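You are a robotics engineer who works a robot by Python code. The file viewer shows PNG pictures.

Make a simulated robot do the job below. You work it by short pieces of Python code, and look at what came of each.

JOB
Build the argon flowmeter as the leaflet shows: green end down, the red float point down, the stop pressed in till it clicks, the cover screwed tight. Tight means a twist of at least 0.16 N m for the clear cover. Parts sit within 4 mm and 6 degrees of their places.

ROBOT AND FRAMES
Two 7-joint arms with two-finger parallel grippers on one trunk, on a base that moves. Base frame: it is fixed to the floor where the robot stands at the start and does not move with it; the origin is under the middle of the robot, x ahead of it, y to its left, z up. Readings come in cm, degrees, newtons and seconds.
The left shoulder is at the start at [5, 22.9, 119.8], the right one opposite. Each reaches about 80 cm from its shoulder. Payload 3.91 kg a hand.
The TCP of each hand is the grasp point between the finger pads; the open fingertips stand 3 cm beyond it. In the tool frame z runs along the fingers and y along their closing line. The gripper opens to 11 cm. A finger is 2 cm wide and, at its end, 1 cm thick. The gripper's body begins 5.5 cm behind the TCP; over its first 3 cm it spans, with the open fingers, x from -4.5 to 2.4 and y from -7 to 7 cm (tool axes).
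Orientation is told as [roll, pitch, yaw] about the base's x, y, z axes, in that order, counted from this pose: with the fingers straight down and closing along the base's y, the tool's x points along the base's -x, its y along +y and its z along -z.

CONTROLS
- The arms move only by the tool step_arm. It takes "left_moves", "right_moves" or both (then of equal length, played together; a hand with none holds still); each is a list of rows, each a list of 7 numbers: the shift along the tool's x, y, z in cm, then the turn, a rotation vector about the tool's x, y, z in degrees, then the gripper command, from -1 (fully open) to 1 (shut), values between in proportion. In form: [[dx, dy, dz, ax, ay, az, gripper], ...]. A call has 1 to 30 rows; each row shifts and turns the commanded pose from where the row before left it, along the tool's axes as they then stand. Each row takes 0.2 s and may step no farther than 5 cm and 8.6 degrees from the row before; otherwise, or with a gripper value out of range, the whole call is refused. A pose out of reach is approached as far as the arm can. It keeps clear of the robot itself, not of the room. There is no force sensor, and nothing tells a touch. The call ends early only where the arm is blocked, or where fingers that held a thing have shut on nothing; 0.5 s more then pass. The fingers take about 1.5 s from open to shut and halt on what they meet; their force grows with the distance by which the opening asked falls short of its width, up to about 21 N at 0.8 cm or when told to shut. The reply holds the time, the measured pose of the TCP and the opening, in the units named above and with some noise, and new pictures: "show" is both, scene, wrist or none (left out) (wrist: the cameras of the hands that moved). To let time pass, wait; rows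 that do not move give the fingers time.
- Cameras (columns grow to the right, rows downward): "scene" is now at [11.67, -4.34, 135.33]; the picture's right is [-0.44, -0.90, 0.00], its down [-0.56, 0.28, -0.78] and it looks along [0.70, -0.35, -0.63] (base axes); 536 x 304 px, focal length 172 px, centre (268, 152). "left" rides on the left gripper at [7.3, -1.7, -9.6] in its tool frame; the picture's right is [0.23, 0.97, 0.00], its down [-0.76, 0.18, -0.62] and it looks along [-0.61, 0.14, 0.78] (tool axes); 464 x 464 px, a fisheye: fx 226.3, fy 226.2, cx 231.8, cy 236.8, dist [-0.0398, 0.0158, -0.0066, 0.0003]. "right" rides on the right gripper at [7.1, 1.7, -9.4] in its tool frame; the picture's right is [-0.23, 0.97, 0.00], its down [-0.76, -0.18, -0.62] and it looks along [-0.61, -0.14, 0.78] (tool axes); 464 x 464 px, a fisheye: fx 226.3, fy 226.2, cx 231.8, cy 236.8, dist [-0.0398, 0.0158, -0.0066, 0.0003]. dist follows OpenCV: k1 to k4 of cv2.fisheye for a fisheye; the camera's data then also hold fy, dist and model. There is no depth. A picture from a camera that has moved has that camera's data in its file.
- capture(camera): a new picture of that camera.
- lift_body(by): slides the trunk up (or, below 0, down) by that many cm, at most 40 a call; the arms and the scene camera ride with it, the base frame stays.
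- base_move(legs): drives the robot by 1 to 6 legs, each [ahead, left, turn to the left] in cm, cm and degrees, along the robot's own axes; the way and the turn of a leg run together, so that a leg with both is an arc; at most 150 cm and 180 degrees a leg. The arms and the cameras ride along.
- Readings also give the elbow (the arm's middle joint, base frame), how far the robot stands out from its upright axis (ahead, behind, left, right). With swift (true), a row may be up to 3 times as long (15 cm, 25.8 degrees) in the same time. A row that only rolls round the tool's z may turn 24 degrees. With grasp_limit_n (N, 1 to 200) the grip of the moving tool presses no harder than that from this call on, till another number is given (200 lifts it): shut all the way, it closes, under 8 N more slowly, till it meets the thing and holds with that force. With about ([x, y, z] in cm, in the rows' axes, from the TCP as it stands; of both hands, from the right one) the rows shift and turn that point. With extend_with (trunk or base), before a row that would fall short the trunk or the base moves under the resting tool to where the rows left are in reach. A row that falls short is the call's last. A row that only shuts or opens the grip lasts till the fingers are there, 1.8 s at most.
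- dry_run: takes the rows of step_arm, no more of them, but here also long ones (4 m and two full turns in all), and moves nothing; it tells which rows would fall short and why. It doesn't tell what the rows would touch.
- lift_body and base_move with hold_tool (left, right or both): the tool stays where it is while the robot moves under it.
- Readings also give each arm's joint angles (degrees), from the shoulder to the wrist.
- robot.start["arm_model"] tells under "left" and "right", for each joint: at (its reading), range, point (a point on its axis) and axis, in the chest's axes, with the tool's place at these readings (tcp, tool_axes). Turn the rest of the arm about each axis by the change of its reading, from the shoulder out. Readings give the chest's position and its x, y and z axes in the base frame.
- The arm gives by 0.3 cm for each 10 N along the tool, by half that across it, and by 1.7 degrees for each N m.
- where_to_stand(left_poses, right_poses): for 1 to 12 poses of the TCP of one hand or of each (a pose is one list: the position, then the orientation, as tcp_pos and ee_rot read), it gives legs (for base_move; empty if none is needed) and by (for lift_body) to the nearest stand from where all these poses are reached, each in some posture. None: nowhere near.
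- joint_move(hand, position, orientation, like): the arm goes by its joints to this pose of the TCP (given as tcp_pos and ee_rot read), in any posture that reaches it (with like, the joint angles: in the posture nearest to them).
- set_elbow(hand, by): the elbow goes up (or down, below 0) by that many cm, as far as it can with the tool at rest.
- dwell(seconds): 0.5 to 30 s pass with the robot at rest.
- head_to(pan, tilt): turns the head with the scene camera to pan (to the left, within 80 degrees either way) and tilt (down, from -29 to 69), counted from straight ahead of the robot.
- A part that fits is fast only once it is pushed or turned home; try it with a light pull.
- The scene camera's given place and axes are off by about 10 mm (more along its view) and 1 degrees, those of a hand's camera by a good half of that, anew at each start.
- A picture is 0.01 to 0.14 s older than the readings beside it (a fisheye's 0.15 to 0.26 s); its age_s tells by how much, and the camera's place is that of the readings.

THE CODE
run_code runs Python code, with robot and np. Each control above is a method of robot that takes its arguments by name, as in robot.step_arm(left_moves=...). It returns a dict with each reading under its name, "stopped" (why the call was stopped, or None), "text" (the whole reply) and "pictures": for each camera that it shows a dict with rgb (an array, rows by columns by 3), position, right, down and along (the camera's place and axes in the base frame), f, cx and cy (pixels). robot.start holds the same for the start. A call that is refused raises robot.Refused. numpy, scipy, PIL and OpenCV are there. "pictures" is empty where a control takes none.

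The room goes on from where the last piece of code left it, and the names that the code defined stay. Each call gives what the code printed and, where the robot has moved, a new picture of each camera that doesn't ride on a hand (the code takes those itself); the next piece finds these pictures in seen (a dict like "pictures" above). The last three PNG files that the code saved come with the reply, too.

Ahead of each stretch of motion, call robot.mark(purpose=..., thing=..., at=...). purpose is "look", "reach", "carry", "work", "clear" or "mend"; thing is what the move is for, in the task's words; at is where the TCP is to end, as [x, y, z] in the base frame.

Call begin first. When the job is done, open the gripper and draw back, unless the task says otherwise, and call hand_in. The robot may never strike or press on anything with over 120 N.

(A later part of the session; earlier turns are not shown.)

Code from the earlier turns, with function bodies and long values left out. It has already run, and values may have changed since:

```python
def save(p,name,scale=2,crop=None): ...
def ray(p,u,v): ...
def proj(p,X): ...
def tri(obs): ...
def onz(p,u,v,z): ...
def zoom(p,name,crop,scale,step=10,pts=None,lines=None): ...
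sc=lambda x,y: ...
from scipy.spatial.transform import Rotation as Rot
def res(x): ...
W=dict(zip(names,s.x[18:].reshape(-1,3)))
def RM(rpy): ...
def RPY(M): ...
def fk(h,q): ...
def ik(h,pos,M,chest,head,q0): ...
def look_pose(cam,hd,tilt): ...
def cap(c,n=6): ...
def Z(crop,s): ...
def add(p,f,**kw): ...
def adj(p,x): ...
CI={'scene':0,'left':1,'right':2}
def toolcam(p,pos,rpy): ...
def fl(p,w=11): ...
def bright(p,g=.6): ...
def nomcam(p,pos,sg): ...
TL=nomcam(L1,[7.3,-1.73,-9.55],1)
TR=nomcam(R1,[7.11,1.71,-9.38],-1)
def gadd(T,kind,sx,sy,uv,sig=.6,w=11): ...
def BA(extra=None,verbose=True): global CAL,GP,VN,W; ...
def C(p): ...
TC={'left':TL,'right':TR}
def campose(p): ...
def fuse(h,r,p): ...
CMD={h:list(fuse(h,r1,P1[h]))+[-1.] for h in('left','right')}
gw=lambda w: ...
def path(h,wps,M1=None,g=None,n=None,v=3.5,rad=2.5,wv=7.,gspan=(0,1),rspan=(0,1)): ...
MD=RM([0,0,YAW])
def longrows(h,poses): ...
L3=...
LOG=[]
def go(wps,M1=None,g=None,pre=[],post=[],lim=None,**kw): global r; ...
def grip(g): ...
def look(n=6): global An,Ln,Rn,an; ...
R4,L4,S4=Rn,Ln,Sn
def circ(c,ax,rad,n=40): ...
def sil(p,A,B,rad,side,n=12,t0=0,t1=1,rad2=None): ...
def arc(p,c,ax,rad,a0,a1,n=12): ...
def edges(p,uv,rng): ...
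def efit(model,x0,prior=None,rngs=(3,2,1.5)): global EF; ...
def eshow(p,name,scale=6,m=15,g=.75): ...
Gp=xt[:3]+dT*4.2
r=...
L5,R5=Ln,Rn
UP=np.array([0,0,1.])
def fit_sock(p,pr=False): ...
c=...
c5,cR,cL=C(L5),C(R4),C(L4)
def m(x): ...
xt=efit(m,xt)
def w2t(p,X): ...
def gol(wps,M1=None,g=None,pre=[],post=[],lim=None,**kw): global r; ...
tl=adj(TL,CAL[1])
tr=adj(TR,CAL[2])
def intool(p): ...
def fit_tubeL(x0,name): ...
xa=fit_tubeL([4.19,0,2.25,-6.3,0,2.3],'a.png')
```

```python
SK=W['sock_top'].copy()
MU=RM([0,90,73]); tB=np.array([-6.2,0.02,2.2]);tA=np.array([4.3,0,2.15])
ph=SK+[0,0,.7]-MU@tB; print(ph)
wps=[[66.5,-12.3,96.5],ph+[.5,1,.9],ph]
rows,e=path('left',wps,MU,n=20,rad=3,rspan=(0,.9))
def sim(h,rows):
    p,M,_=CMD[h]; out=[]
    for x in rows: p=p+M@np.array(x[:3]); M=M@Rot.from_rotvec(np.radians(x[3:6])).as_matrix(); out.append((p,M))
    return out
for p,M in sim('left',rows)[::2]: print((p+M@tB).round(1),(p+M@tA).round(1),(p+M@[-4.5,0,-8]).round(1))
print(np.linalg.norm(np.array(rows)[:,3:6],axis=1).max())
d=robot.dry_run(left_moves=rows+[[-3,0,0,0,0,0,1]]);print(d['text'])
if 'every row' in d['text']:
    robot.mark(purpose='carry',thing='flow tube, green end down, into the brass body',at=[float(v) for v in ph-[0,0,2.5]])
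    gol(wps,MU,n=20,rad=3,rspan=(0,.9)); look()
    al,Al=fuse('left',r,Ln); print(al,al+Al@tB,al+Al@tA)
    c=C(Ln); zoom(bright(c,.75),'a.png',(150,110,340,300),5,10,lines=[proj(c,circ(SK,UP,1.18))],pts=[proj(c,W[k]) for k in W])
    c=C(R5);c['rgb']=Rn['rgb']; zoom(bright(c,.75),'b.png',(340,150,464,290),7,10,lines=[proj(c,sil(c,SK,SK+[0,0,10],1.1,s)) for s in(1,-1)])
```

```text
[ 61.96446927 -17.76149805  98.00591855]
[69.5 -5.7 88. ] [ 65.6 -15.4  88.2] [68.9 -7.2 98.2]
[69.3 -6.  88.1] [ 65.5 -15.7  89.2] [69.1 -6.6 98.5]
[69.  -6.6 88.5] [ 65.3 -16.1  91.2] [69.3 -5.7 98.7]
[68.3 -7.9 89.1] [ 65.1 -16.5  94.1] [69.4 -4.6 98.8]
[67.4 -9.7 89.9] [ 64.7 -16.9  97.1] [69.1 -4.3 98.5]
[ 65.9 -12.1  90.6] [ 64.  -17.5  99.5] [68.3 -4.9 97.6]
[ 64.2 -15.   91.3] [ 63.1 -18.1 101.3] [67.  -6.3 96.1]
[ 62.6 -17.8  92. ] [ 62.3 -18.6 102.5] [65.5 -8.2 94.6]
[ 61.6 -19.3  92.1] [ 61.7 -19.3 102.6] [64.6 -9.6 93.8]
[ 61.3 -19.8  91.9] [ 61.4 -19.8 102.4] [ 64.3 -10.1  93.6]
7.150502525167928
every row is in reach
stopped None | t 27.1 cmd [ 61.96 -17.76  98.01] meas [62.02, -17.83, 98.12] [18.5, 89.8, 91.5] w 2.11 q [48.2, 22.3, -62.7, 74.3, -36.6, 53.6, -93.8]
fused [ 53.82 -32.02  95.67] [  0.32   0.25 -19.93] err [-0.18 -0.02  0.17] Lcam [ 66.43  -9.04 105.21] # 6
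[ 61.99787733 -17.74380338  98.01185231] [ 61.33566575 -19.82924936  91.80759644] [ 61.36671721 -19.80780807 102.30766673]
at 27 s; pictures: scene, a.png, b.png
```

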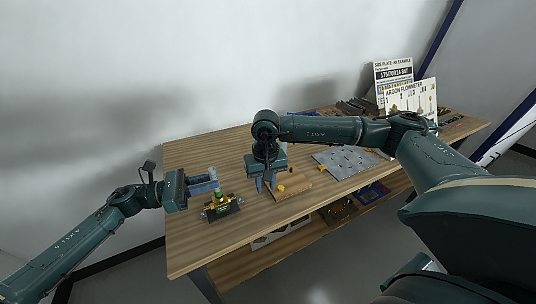

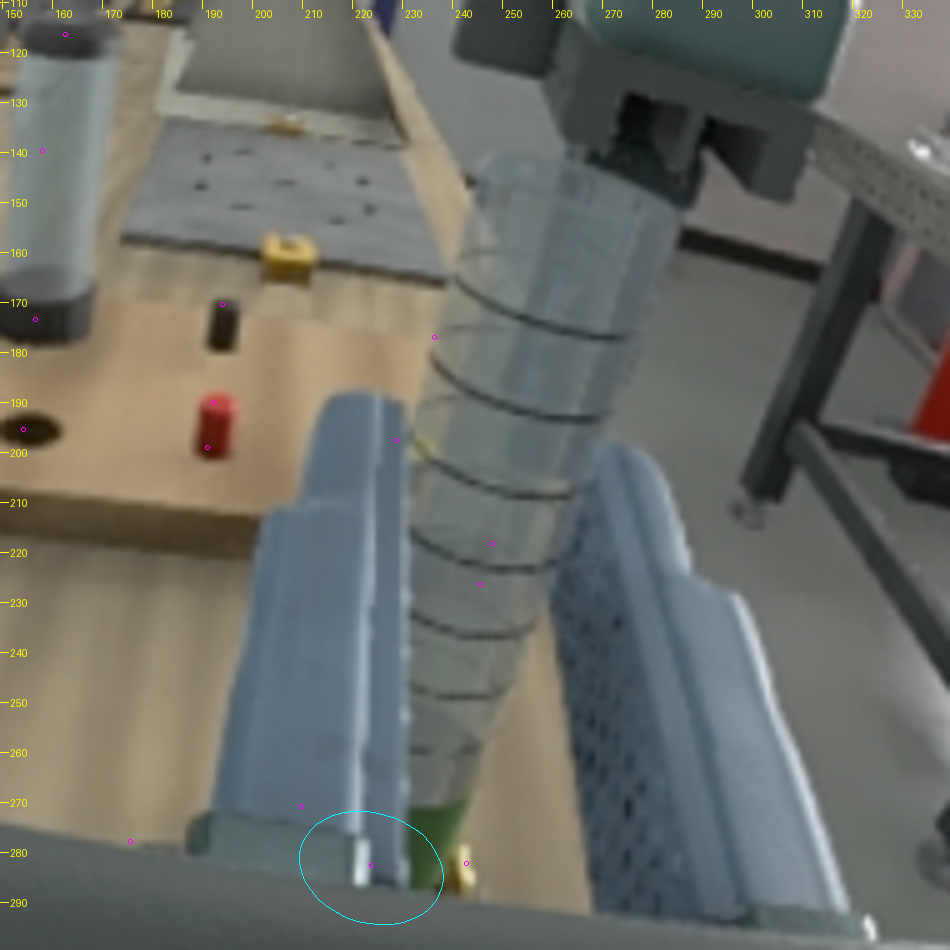

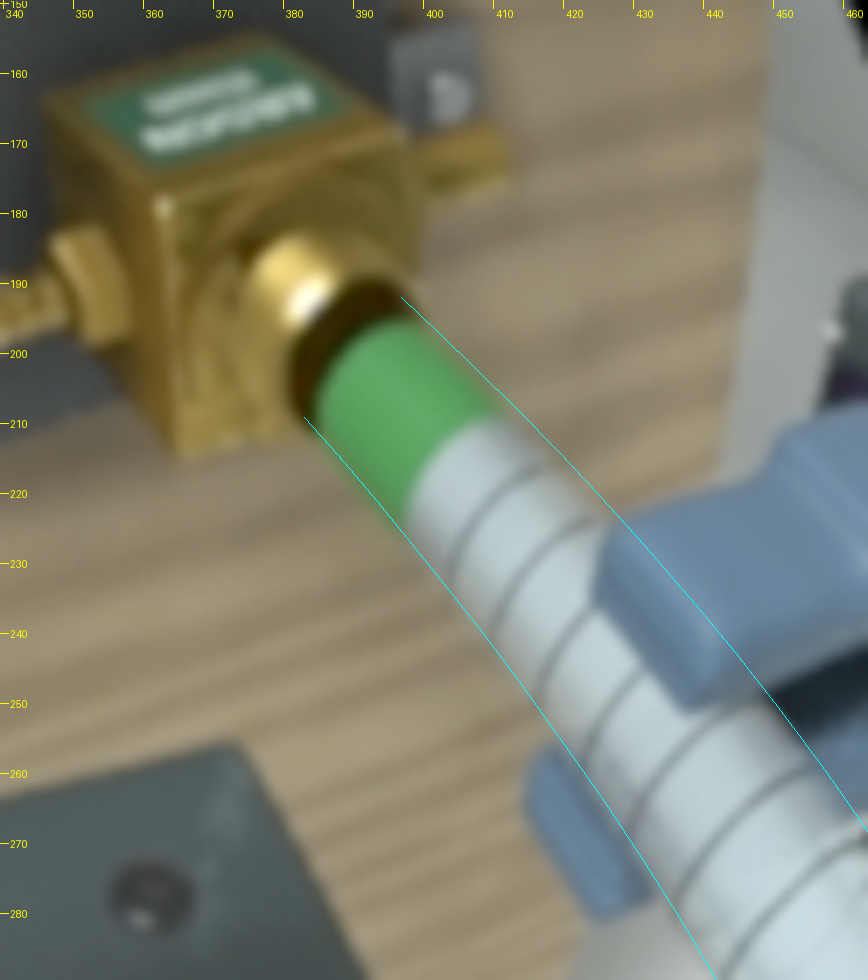

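```python
def withimg(c,p): q=dict(c);q['rgb']=p['rgb'];q['img']=p['img'];return q
c=withimg(C(R5),Rn)
v=SK-c['position'];v[2]=0;v/=np.linalg.norm(v);lat=np.cross(UP,v);print(lat)
_,Xs=fit_sock(R5);print('socket lat',(Xs-SK)@lat,(Xs-SK)@v)
def m(x):
    B=SK+lat*x[0]+UP*x[2];A=SK+lat*x[1]+UP*(x[2]+10)
    return [(c,sil(c,B,A,x[3],s,10,.03,.2)) for s in(1,-1)]+[(c,arc(c,B,UP,x[3]-.08,-70,70))]+[(c,arc(c,B+(A-B)*(x[4]+x[5]*k)/10,A-B,1.1,-65,65)) for k in(0,1,2)]+[(c,sil(c,B,A,x[3],s,14,t0,t1)) for s,t0,t1 in[(1,.22,.5),(1,.7,.8),(-1,.22,.4)]]
x=efit(m,[-.07,-.05,.75,1.1,2.2,1.0],rngs=(2,1.5,1.2));eshow(c,'a.png',8)
```

```text
[-0.47638421  0.87923722  0.        ]
fit [ 61.322 -19.842   1.211] sd [0.012 0.009 0.007] med res 0.243
socket lat 0.006441656539642406 0.025651276518261837
fit [-0.096 -0.065  0.649  1.065  2.394  1.067] sd [0.008 0.013 0.017 0.006 0.025 0.011] med res 0.198
at 27 s; pictures: a.png
```

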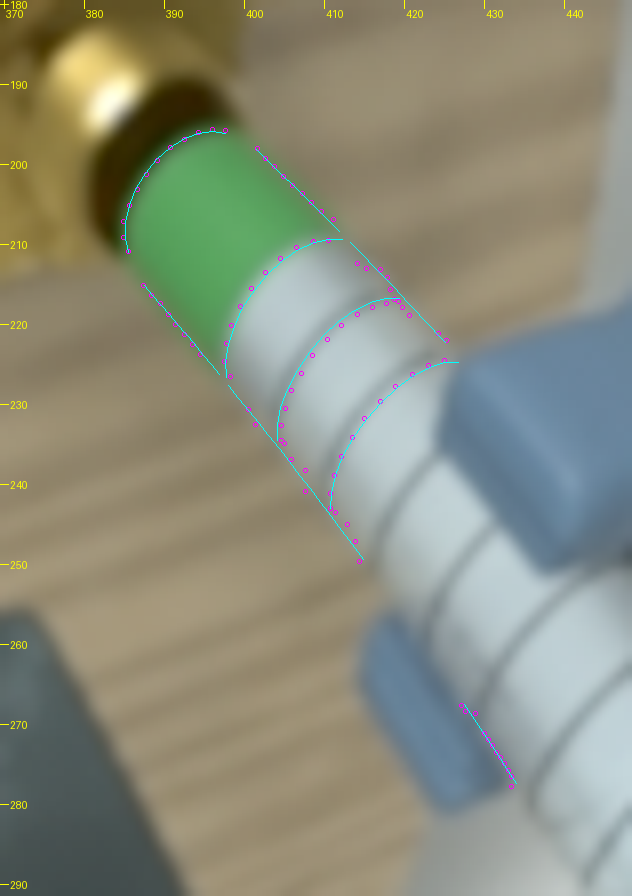

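```python
p1=ph+[-.02,.08,0]
gol([p1+[0,0,-.4],p1+[0,0,-2.45]],n=7,rad=.2); look()
def tube_z(z0):
    c=withimg(C(R5),Rn)
    def m(x):
        B=SK+lat*x[0]+UP*x[2];A=SK+lat*x[1]+UP*(x[2]+10)
        return [(c,arc(c,B+(A-B)*(2.394+1.067*k)/10,A-B,1.1,-65,65)) for k in(0,)]+[(c,sil(c,B,A,1.065,s,14,t0,t1)) for s,t0,t1 in[(1,.22,.5),(1,.7,.9),(-1,.22,.4)]]
    x=efit(m,[0,0,z0],rngs=(3,2,1.2));eshow(c,'a.png',7,25); return x
x=tube_z(-1.8)
zoom(bright(Ln,.75),'b.png',(150,110,340,300),5,10)
```

```text
stopped None | t 28.7 cmd [ 61.94 -17.68  95.56] meas [61.98, -17.65, 95.89] [144.5, 89.9, -142.5] w 2.11 q [46.3, 20.9, -62.3, 70.9, -36.6, 55.5, -97.0]
fused [ 53.8  -32.02  95.69] [  0.32   0.25 -19.94] err [-0.2  -0.02  0.19] Lcam [ 66.44  -9.05 103.03] # 7
fit [-0.018  0.088 -1.73 ] sd [0.018 0.028 0.014] med res 0.24599999999999997
at 29 s; pictures: scene, a.png, b.png
```

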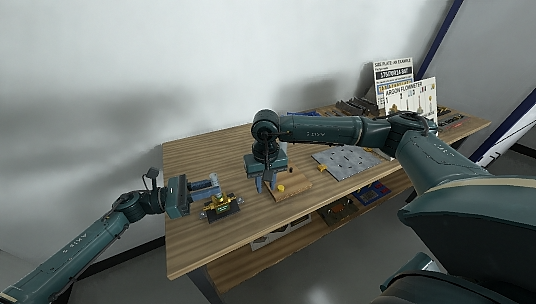

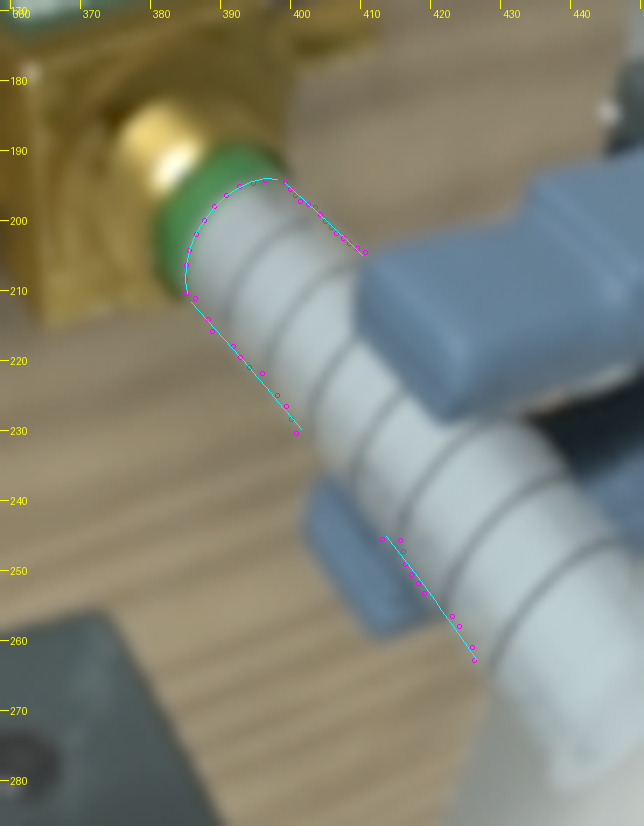

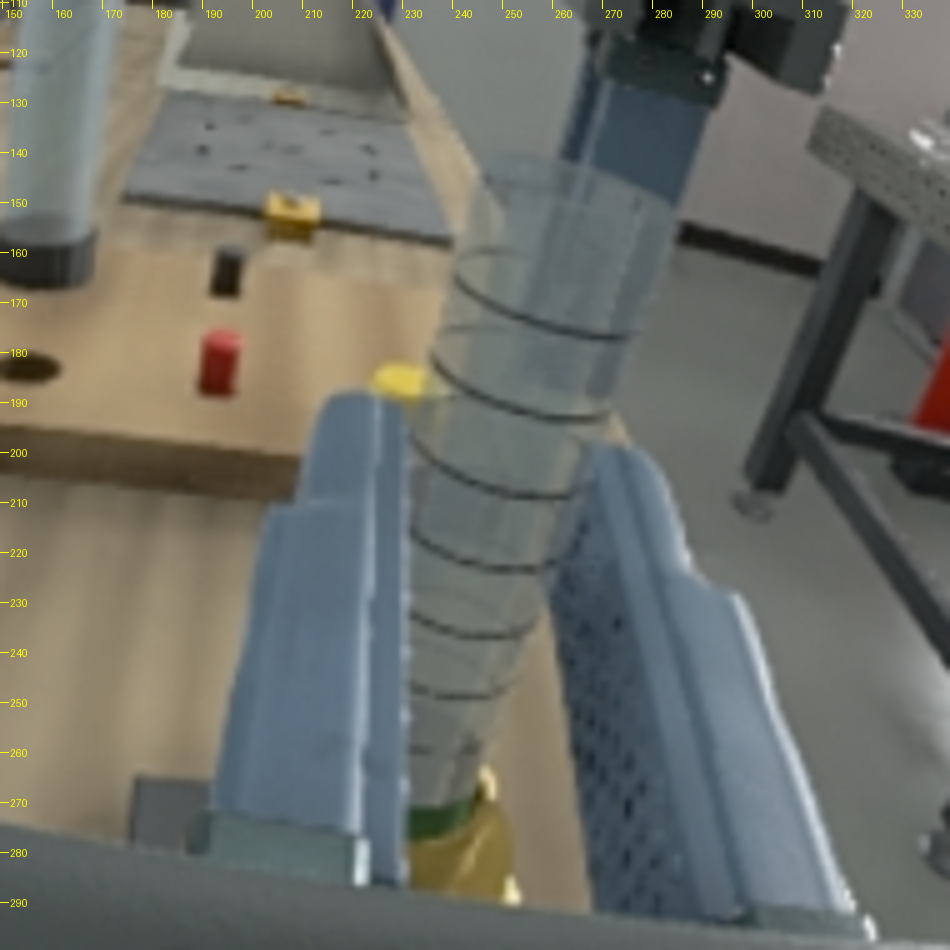

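```python
robot.mark(purpose='work',thing='flow tube, pressed home in the body',at=[float(v) for v in p1+[0,0,-2.7]])
gol([p1+[0,0,-2.72]],n=2); look()
x=tube_z(-1.75)
zoom(bright(Ln,.75),'b.png',(150,110,340,300),5,10)
```

```text
stopped None | t 29.3 cmd [ 61.94 -17.68  95.29] meas [61.99, -17.65, 95.88] [-168.7, 89.8, -95.8] w 2.11 q [46.2, 20.8, -62.2, 70.6, -36.5, 55.7, -97.2]
fused [ 53.79 -32.    95.69] [  0.32   0.19 -19.94] err [-0.21 -0.    0.19] Lcam [ 66.4   -9.1  102.99] # 8
fit [-0.064  0.06  -1.786] sd [0.016 0.02  0.014] med res 0.243
at 29 s; pictures: scene, a.png, b.png
```

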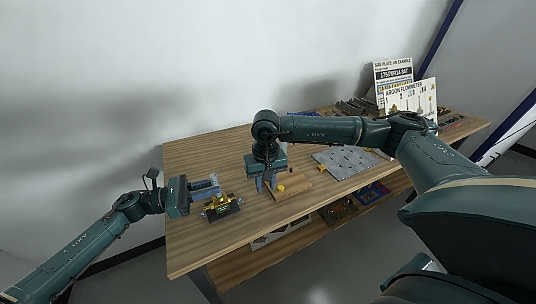

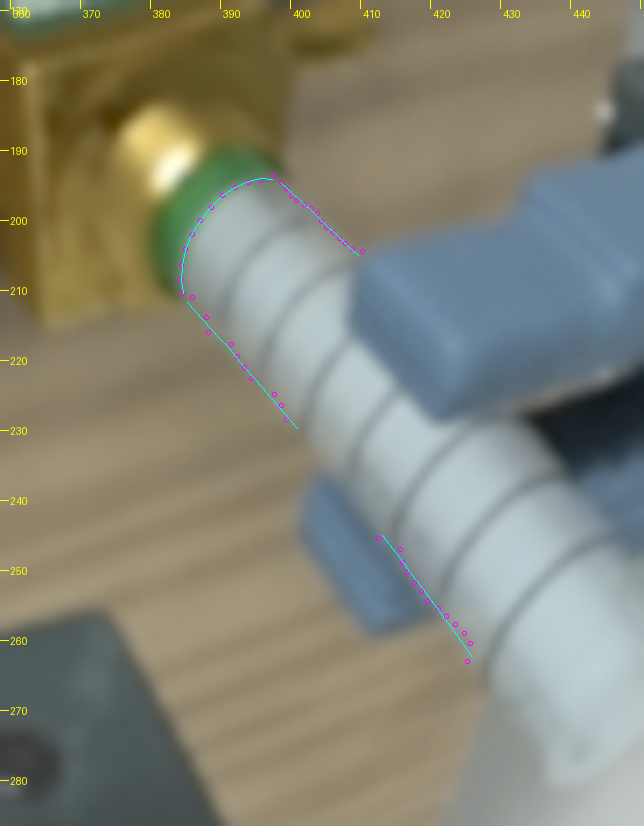

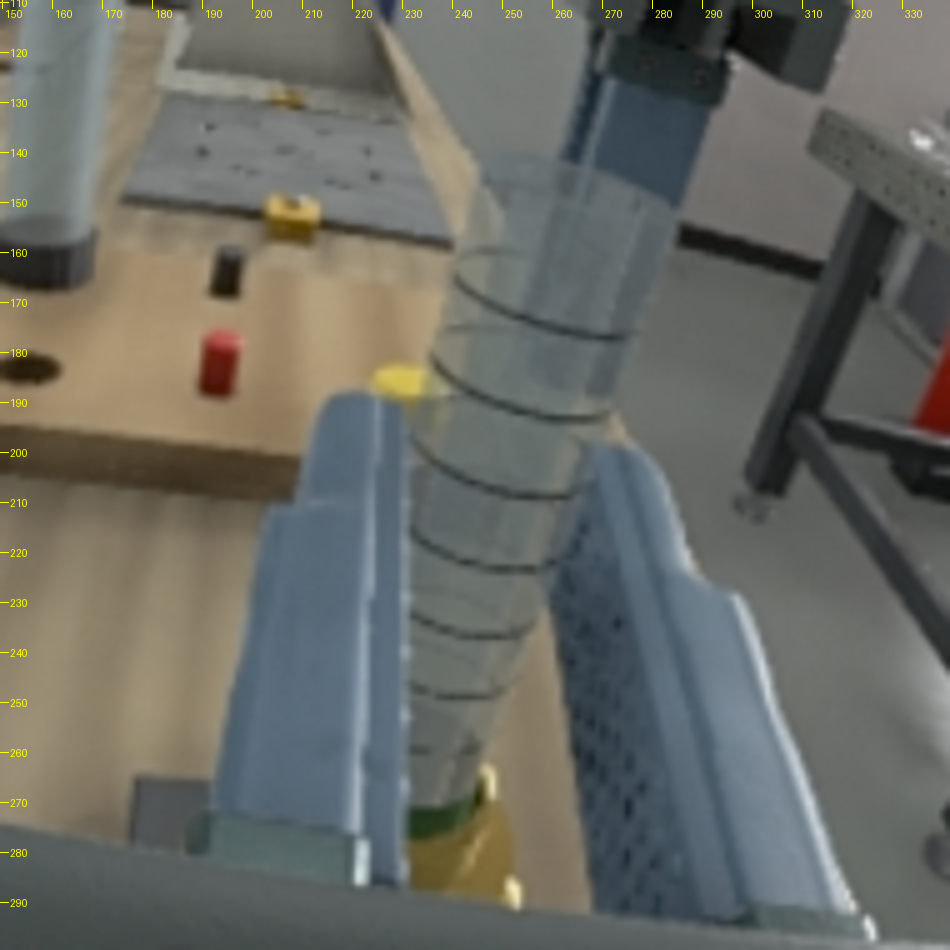

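```python
robot.mark(purpose='work',thing='flow tube, light pull to check the fit',at=[float(p1[0]),float(p1[1]),96.05])
gol([[p1[0],p1[1],96.05]],n=3); look()
x=tube_z(-1.65)
zoom(bright(Ln,.75),'b.png',(150,110,340,300),5,10)
```

```text
stopped None | t 30.2 cmd [ 61.94 -17.68  96.05] meas [62.02, -17.8, 96.11] [12.2, 89.9, 85.2] w 2.11 q [46.5, 21.1, -62.4, 71.6, -36.9, 55.1, -96.4]
fused [ 53.82 -32.02  95.68] [  0.32   0.26 -19.94] err [-0.18 -0.02  0.18] Lcam [ 66.42  -9.22 103.32] # 9
fit [-0.016  0.027 -1.654] sd [0.018 0.021 0.014] med res 0.279
at 30 s; pictures: scene, a.png, b.png
```

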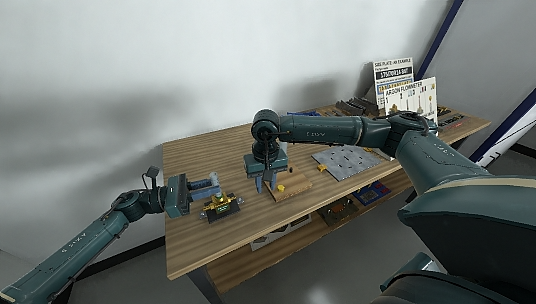

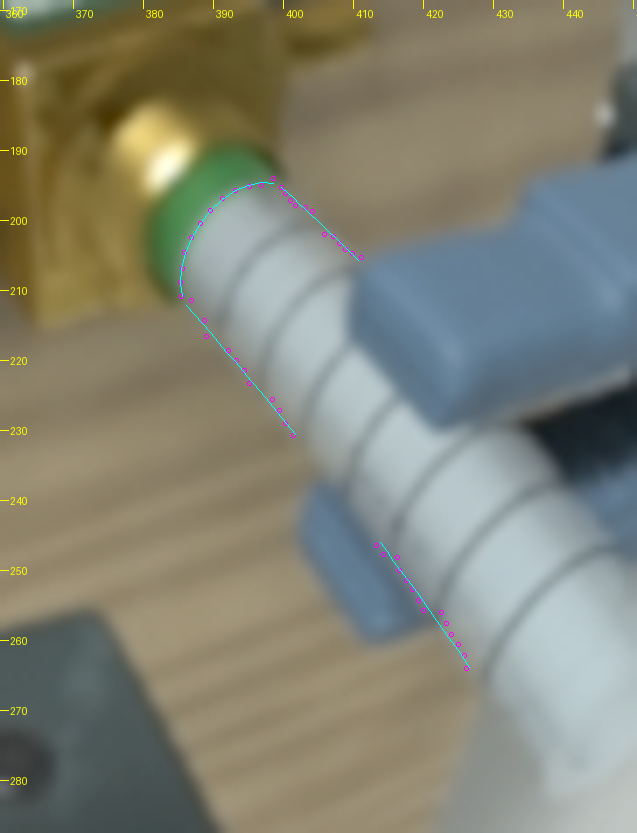

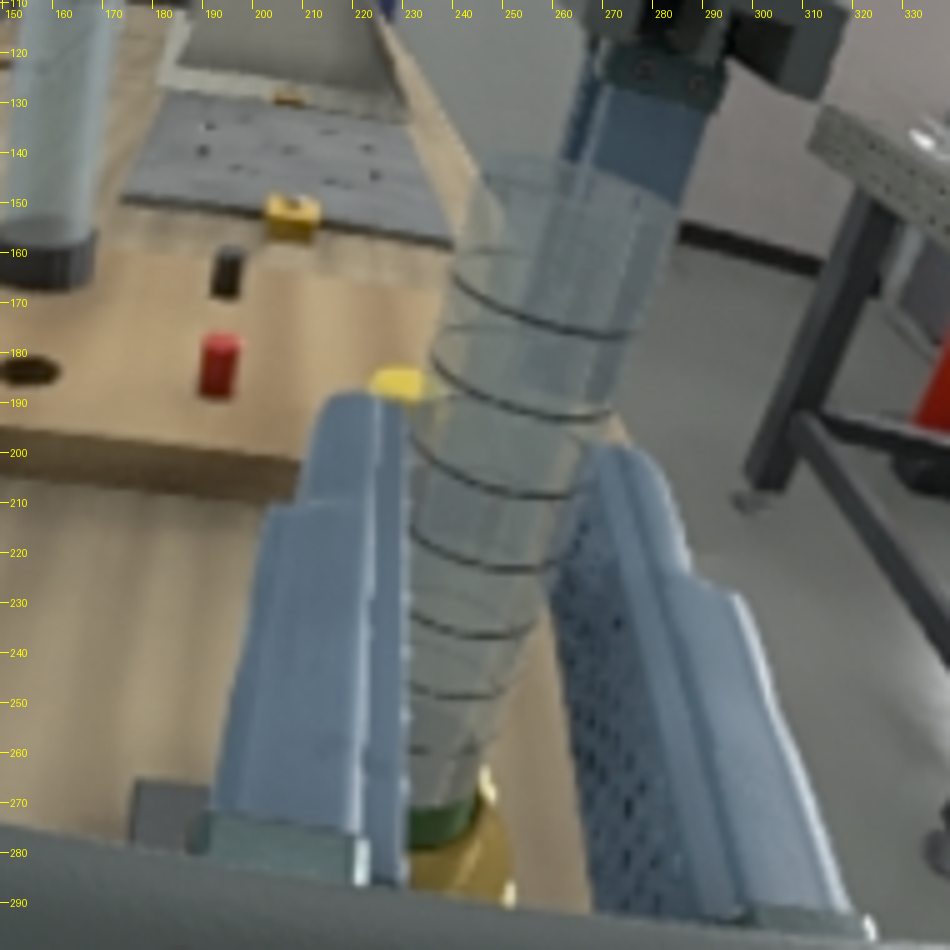

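```python
c=C(L5); _,Xs=fit_sock(L5)
x=efit(lambda x:[(c,arc(c,Xs-UP*x[0],UP,x[1],115,245,16))],[1.65,1.14],prior=lambda x:[(x[1]-1.14)/.02],rngs=(3,2,1.5)); eshow(c,'a.png',12,25,.8)
for i in(6,7,8,9):
    a,A=fuse('left',LOG[i][6],LOG[i][5]);print(i,(a+A@tB-SK).round(2))
```

```text
fit [ 61.294 -19.873   1.213] sd [0.005 0.005 0.003] med res 0.192
fit [1.666 1.143] sd [0.038 0.018] med res 0.042
6 [0.03 0.03 0.7 ]
7 [ 0.01  0.09 -1.49]
8 [-0.01  0.04 -1.5 ]
9 [ 0.01 -0.04 -1.25]
at 30 s; pictures: a.png
```

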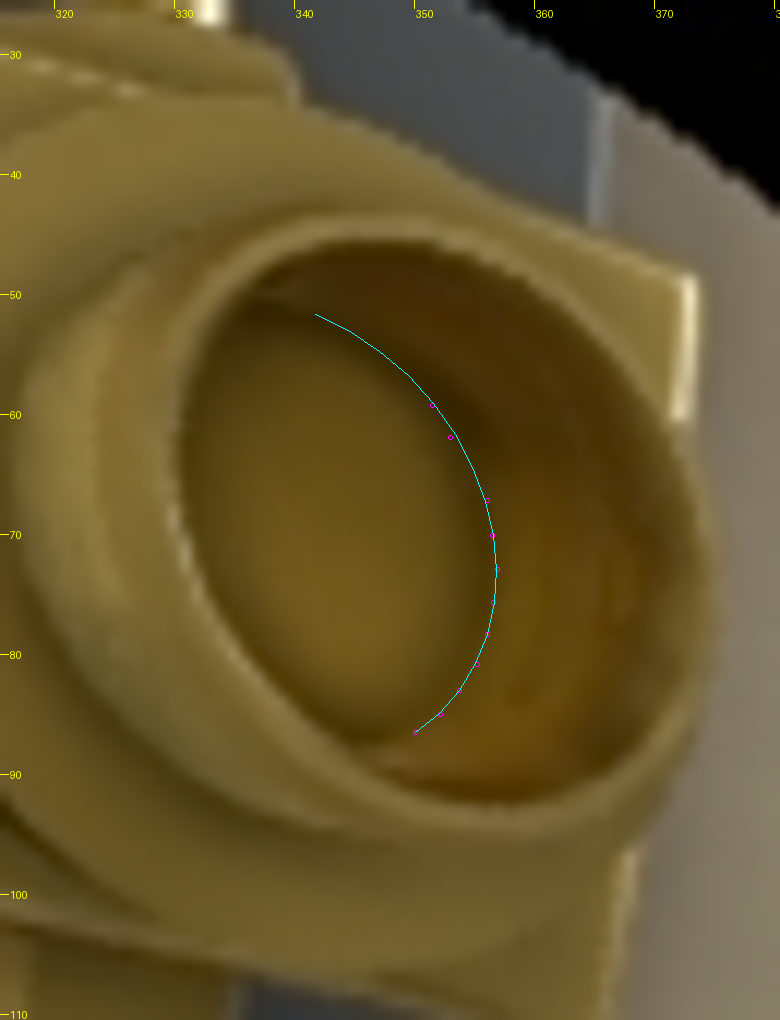

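```python
CMD['right']=[np.array([53.85,-32.02,95.65]),RM([.27,.22,-19.95]),CMD['right'][2]]
fx,fy,fz=W['red_top']
rr,er=path('right',[[fx,fy,95.3],[fx,fy,92.5]],MD,n=7,rad=2.5)
rl,el=path('left',[[p1[0],p1[1],95.7]],n=3); rl=rl+grip(1)*(len(rr)-len(rl))
robot.mark(purpose='reach',thing='red float',at=[float(fx),float(fy),90.35])
r=robot.step_arm(left_moves=rl,right_moves=rr); CMD['left']=el;CMD['right']=er; print(r['stopped'],r['left_tcp_pos'],r['right_tcp_pos'],r['right_width'])
look()
cr,cl=C(Rn),C(Ln)
def m(x):
    T=x[:3];B=T-UP*1.6
    return [(cr,arc(cr,T,UP,x[3],100,260))]+[(c,sil(c,B,T,x[3],s,6,.15,.85)) for s in(1,-1) for c in(cr,cl)]+[(cl,arc(cl,T,UP,x[3],130,230,6))]
x=efit(m,[fx,fy,fz,.6]); eshow(cr,'a.png',8,45);eshow(cl,'b.png',12,20)
print(w2t(Rn,x[:3]))
print(robot.dry_run(right_moves=longrows('right',[(p,MD) for p in[[fx,fy,107],[61.3,-19.86,107],[61.3,-19.86,102.5]]]))['text'])
```

```text
None [61.97, -17.82, 95.88] [60.6, -40.08, 92.61] 2.96
fused [ 60.56 -40.04  92.5 ] [ -0.28   0.05 -19.92] err [ 0.16  0.09 -0.  ] Lcam [ 66.42  -9.08 103.03] # 10
fit [ 60.524 -40.193  87.955   0.606] sd [0.015 0.013 0.036 0.009] med res 0.195
[-0.06998612 -0.15747108  4.43503132]
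every row is in reach
at 32 s; pictures: scene, a.png, b.png
```

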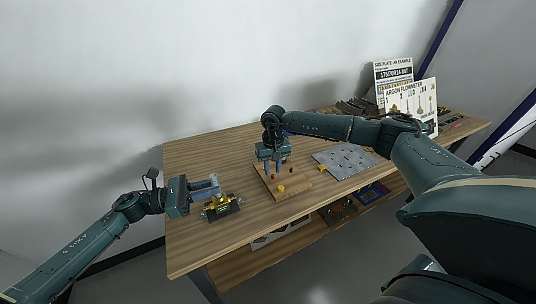

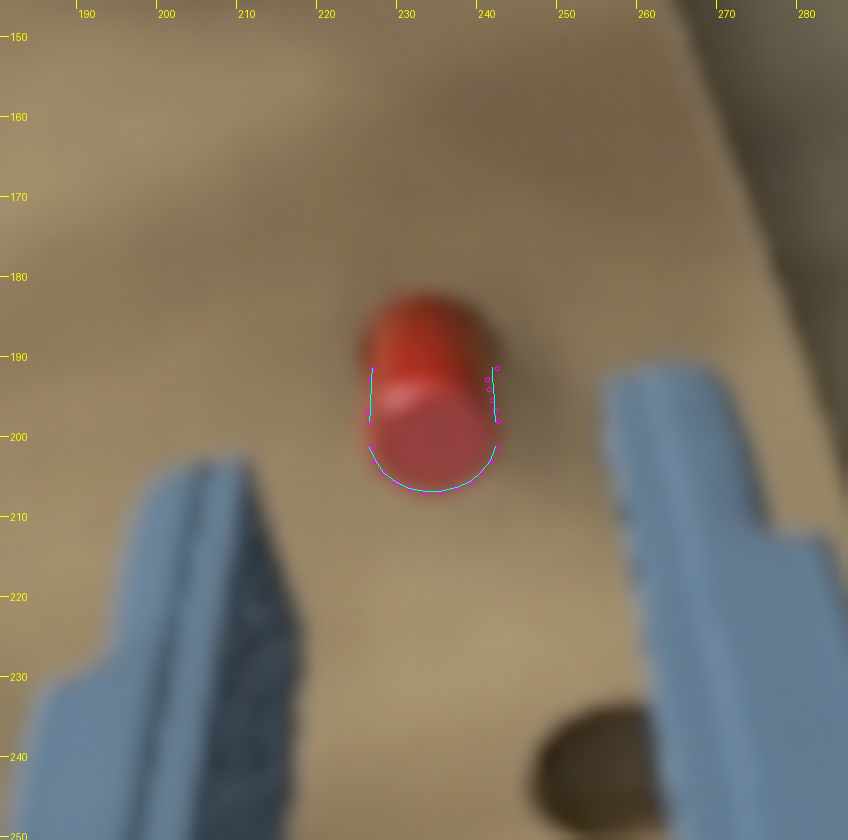

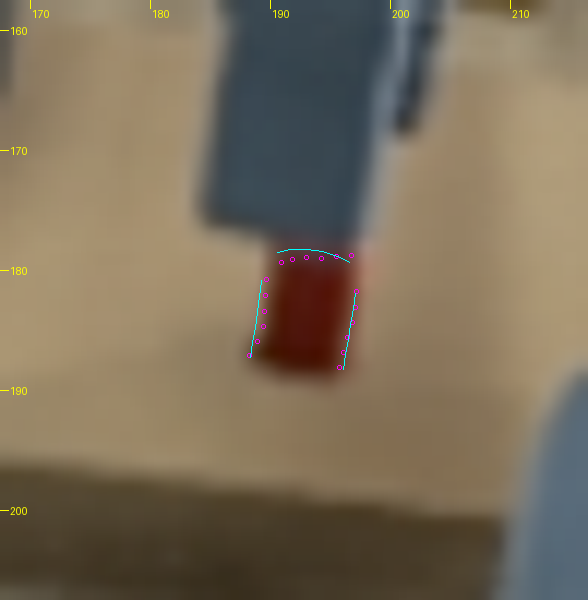

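```python
CMD['right'][0]=CMD['right'][0]+[.14,.09,0.02]; CMD['right'][1]=RM([-.2,0.02,-19.95])
go([[fx,fy,91.8],[fx,fy,90.3]],MD,n=4,rad=.3,post=grip(1),lim=12); look()
zoom(bright(intool(Rn),.75),'a.png',(190,160,290,260),7,10,lines=[proj(tr,circ([0,0,1.95],UP,.6))])
zoom(bright(Ln,.75),'b.png',(160,150,230,210),10,10)
```

```text
stopped None | t 34.3 cmd [ 60.4  -40.13  90.3 ] meas [60.49, -40.29, 90.3] [0.1, -0.1, -20.0] w 1.14 q [70.5, 49.1, -80.9, 88.5, -102.5, 83.8, -130.8] L [61.97, -17.8, 95.88] chest [15.81, -4.43, 119.91]
fused [ 60.47 -40.31  90.23] [  0.16  -0.08 -19.99] err [ 0.07 -0.18 -0.07] Lcam [ 66.42  -9.07 103.03] # 11
at 34 s; pictures: scene, a.png, b.png
```

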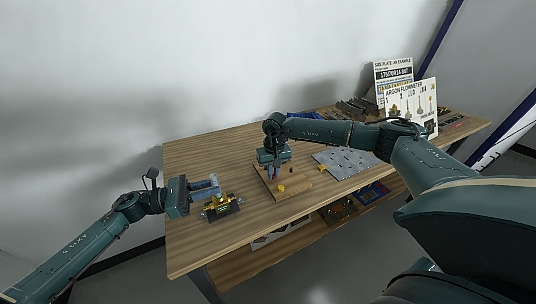

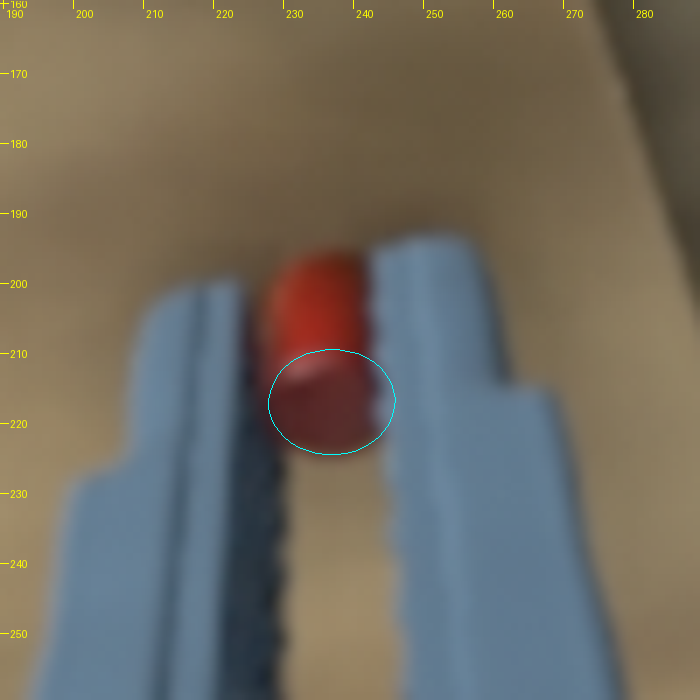

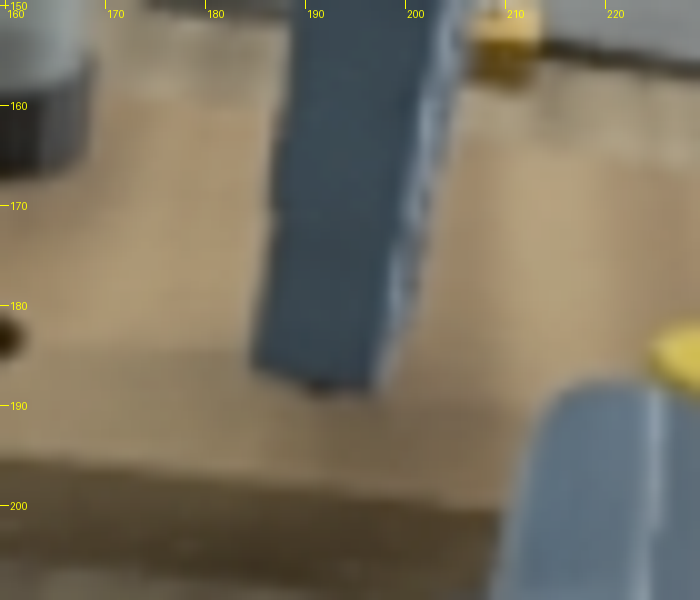

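```python
robot.mark(purpose='carry',thing='red float, point down, into the tube',at=[61.33,-19.85,103.4])
go([[fx,fy,97],[61.2,-24,107],[61.33,-19.85,107],[61.33,-19.85,105.9]],rad=3.5,v=3); look()
zoom(bright(Ln,.75),'a.png',(210,40,340,190),7,10)
zoom(bright(Rn,.75),'b.png',(180,130,310,250),7,10)
```

```text
stopped None | t 37.6 cmd [ 61.33 -19.85 105.9 ] meas [61.3, -19.91, 105.63] [0.1, 0.0, -20.0] w 1.14 q [89.3, 24.5, -80.4, 91.4, -90.4, 99.2, -103.1] L [61.97, -17.79, 95.88] chest [15.81, -4.43, 119.92]
fused [ 61.29 -19.9  105.67] [  0.11  -0.02 -19.97] err [-0.04 -0.05 -0.23] Lcam [ 66.42  -9.07 103.04] # 12
at 38 s; pictures: scene, a.png, b.png
```

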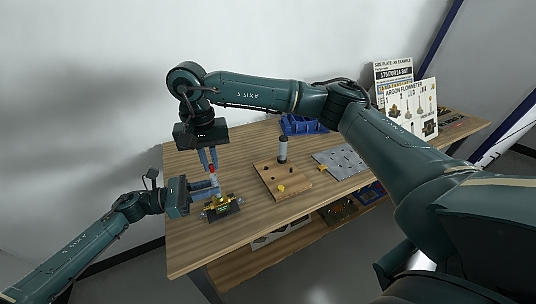

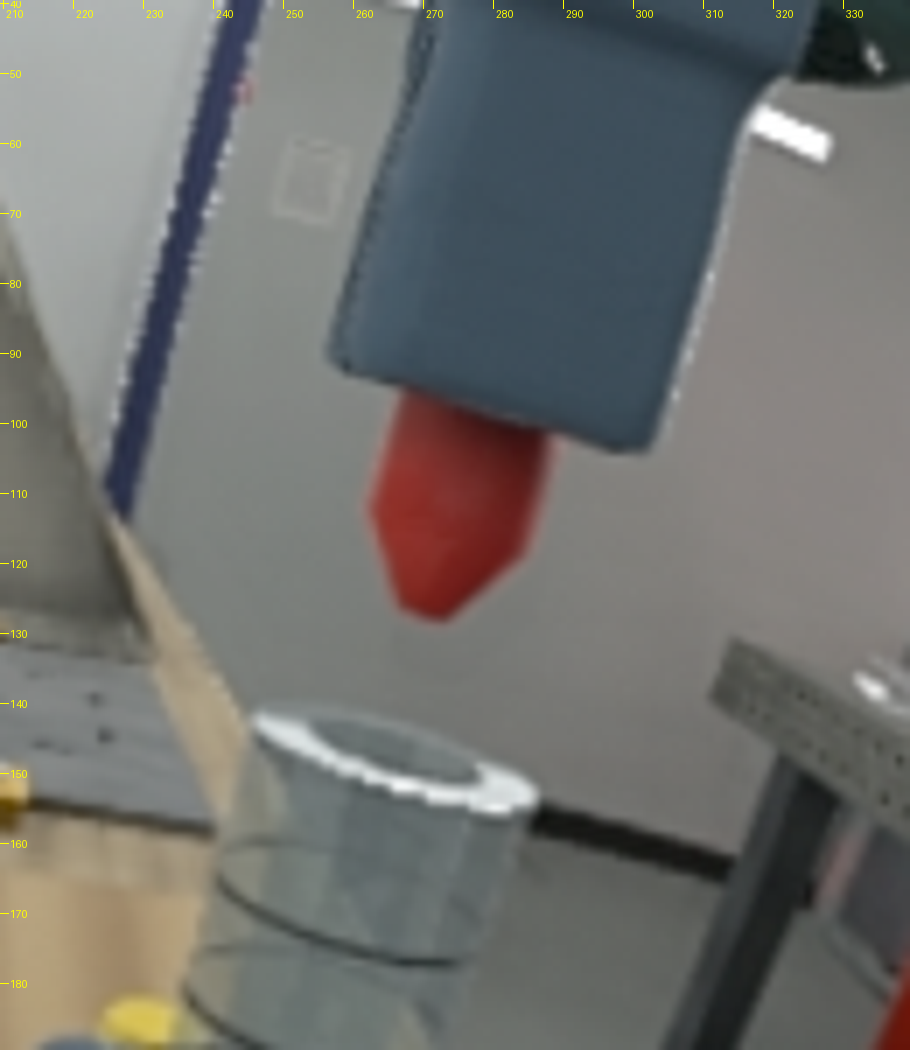

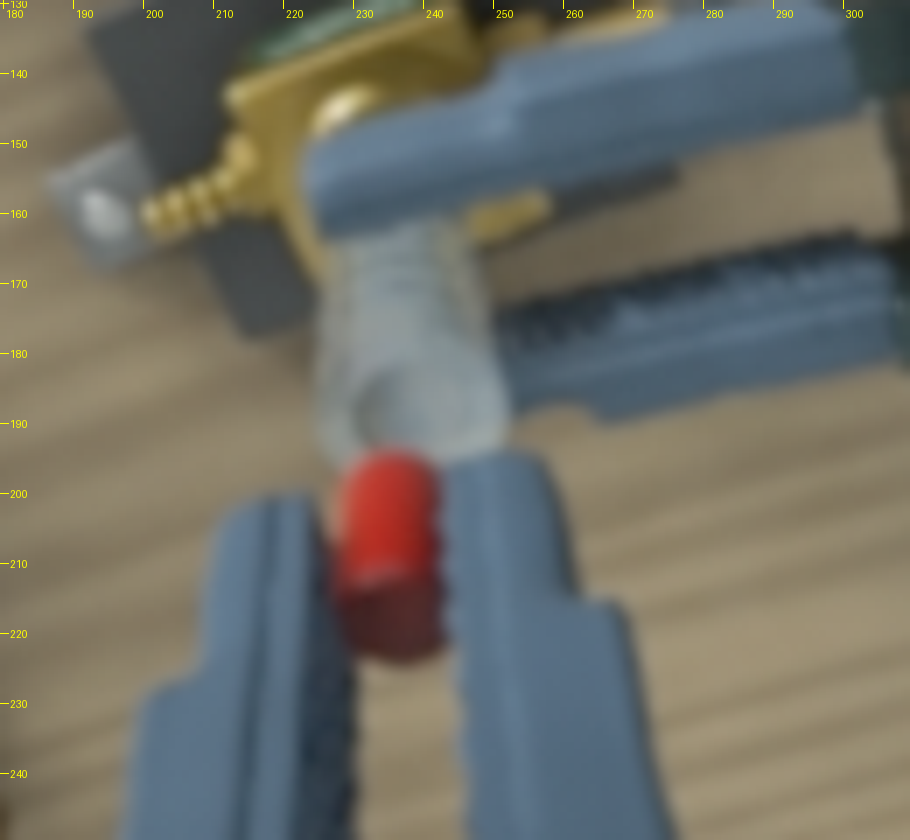

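```python
cr,cl=C(Rn),C(Ln)
def m(x):
    T=x[:3]
    return [(cl,arc(cl,T,UP,x[3],-110,110,24)),(cl,arc(cl,T,UP,x[4],-110,110,16))]+[(cr,arc(cr,T,UP,x[3],a,b,6)) for a,b in[(70,110),(-110,-70)]]+[(cr,arc(cr,T,UP,x[4],-20,110,10))]+[(cr,sil(cr,T,T-UP*2,x[3],s,6)) for s in(1,-1)]
xm=efit(m,[61.36,-19.75,100.1,1.1,.68],rngs=(3,2,1.2)); E1=EF
def m(x):
    T=x[:3]
    return [(cl,sil(cl,T,T+UP*.7,x[3],s,8,.1,1)) for s in(1,-1)]+[(cl,sil(cl,T,T-UP*.6,x[3],s,8,.15,.85,rad2=.2)) for s in(1,-1)]+[(cr,arc(cr,T,UP,x[3],-60,85,12)),(cr,sil(cr,T,T+UP*.7,x[3],1,6))]
xf=efit(m,[61.3,-19.9,101.75,.6],rngs=(4,3,2,1.2)); EF=EF+E1
eshow(cl,'a.png',9);eshow(cr,'b.png',12)
print('float in tool',w2t(Rn,xf[:3]),'mouth in tool',w2t(Rn,xm[:3]),'delta',xm[:3]-xf[:3])
```

```text
fit [ 61.344 -19.726 100.028   1.105   0.671] sd [0.007 0.008 0.004 0.006 0.008] med res 0.162
fit [ 61.268 -20.117 101.743   0.59 ] sd [0.006 0.009 0.01  0.004] med res 0.096
float in tool [-0.06881813 -0.21828816  3.96761396] mouth in tool [-0.00558592  0.17190161  5.68327911] delta [ 0.07568044  0.39130658 -1.71490667]
at 38 s; pictures: a.png, b.png
```

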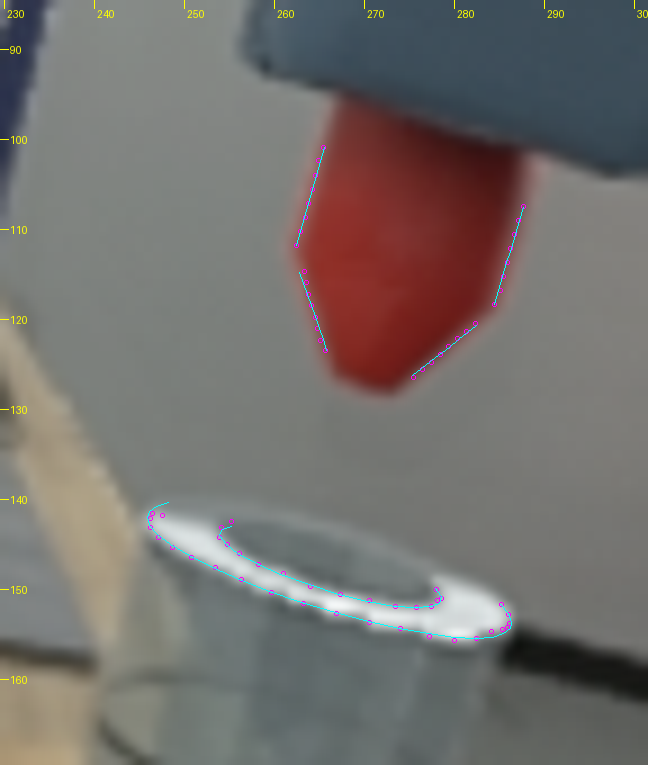

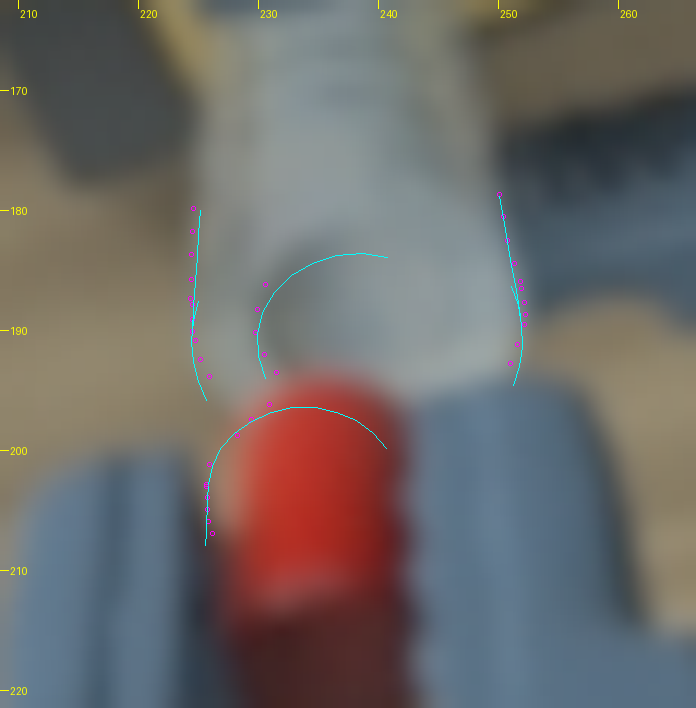

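```python
pc=CMD['right'][0]+[0,.2,0]
go([pc-[0,0,.5],pc-[0,0,2.4]],n=6,rad=.2); look()
zoom(bright(Ln,.75),'a.png',(210,80,340,210),6,10)
zoom(bright(Rn,.75),'b.png',(180,140,310,260),6,10)
```

```text
stopped None | t 39.2 cmd [ 61.33 -19.65 103.5 ] meas [61.28, -19.87, 103.44] [0.1, -0.1, -20.0] w 1.14 q [87.2, 24.7, -81.7, 92.1, -92.4, 97.0, -102.8] L [61.97, -17.79, 95.88] chest [15.81, -4.43, 119.92]
fused [ 61.28 -19.86 103.42] [  0.11  -0.14 -20.02] err [-0.05 -0.21 -0.08] Lcam [ 66.42  -9.07 103.04] # 13
at 39 s; pictures: scene, a.png, b.png
```

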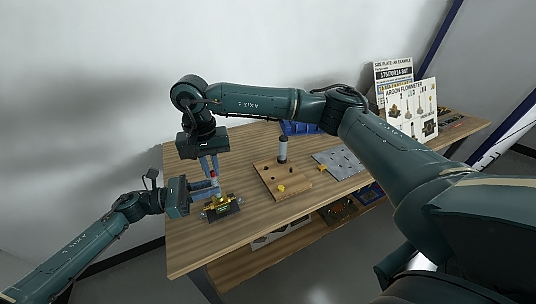

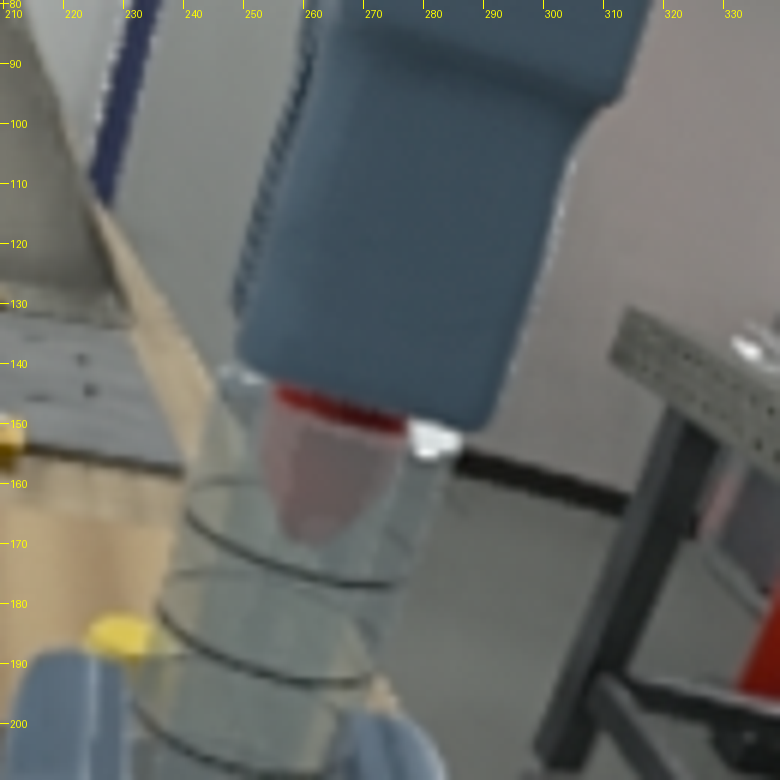

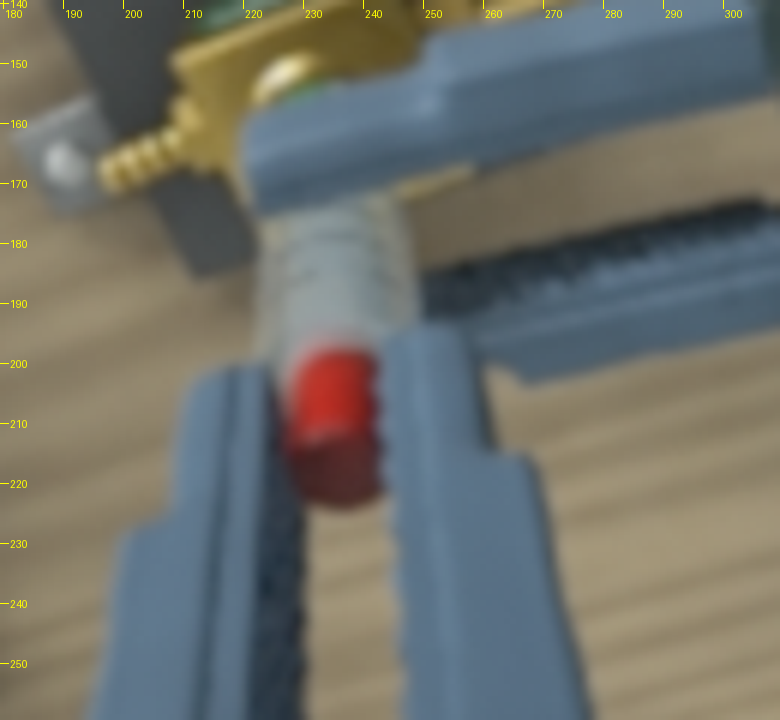

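```python
robot.mark(purpose='clear',thing='red float',at=[float(v) for v in CMD['right'][0]])
go(None,post=grip(gw(2.6))); look()
zoom(bright(Ln,.7),'a.png',(190,110,320,300),5,10)
zoom(bright(Rn,.75),'b.png',(180,140,310,260),6,10)
zoom(bright(cap('scene'),.75),'c.png',(185,150,245,225),10,10)
```

```text
stopped None | t 39.7 cmd [ 61.33 -19.65 103.5 ] meas [61.46, -19.7, 103.34] [0.2, -0.1, -20.0] w 2.61 q [87.2, 24.5, -81.7, 91.9, -92.4, 97.0, -102.8] L [61.97, -17.79, 95.88] chest [15.81, -4.43, 119.92]
fused [ 61.39 -19.77 103.27] [  0.15  -0.06 -20.02] err [ 0.06 -0.12 -0.23] Lcam [ 66.42  -9.07 103.04] # 14
at 40 s; pictures: scene, a.png, b.png, c.png
```

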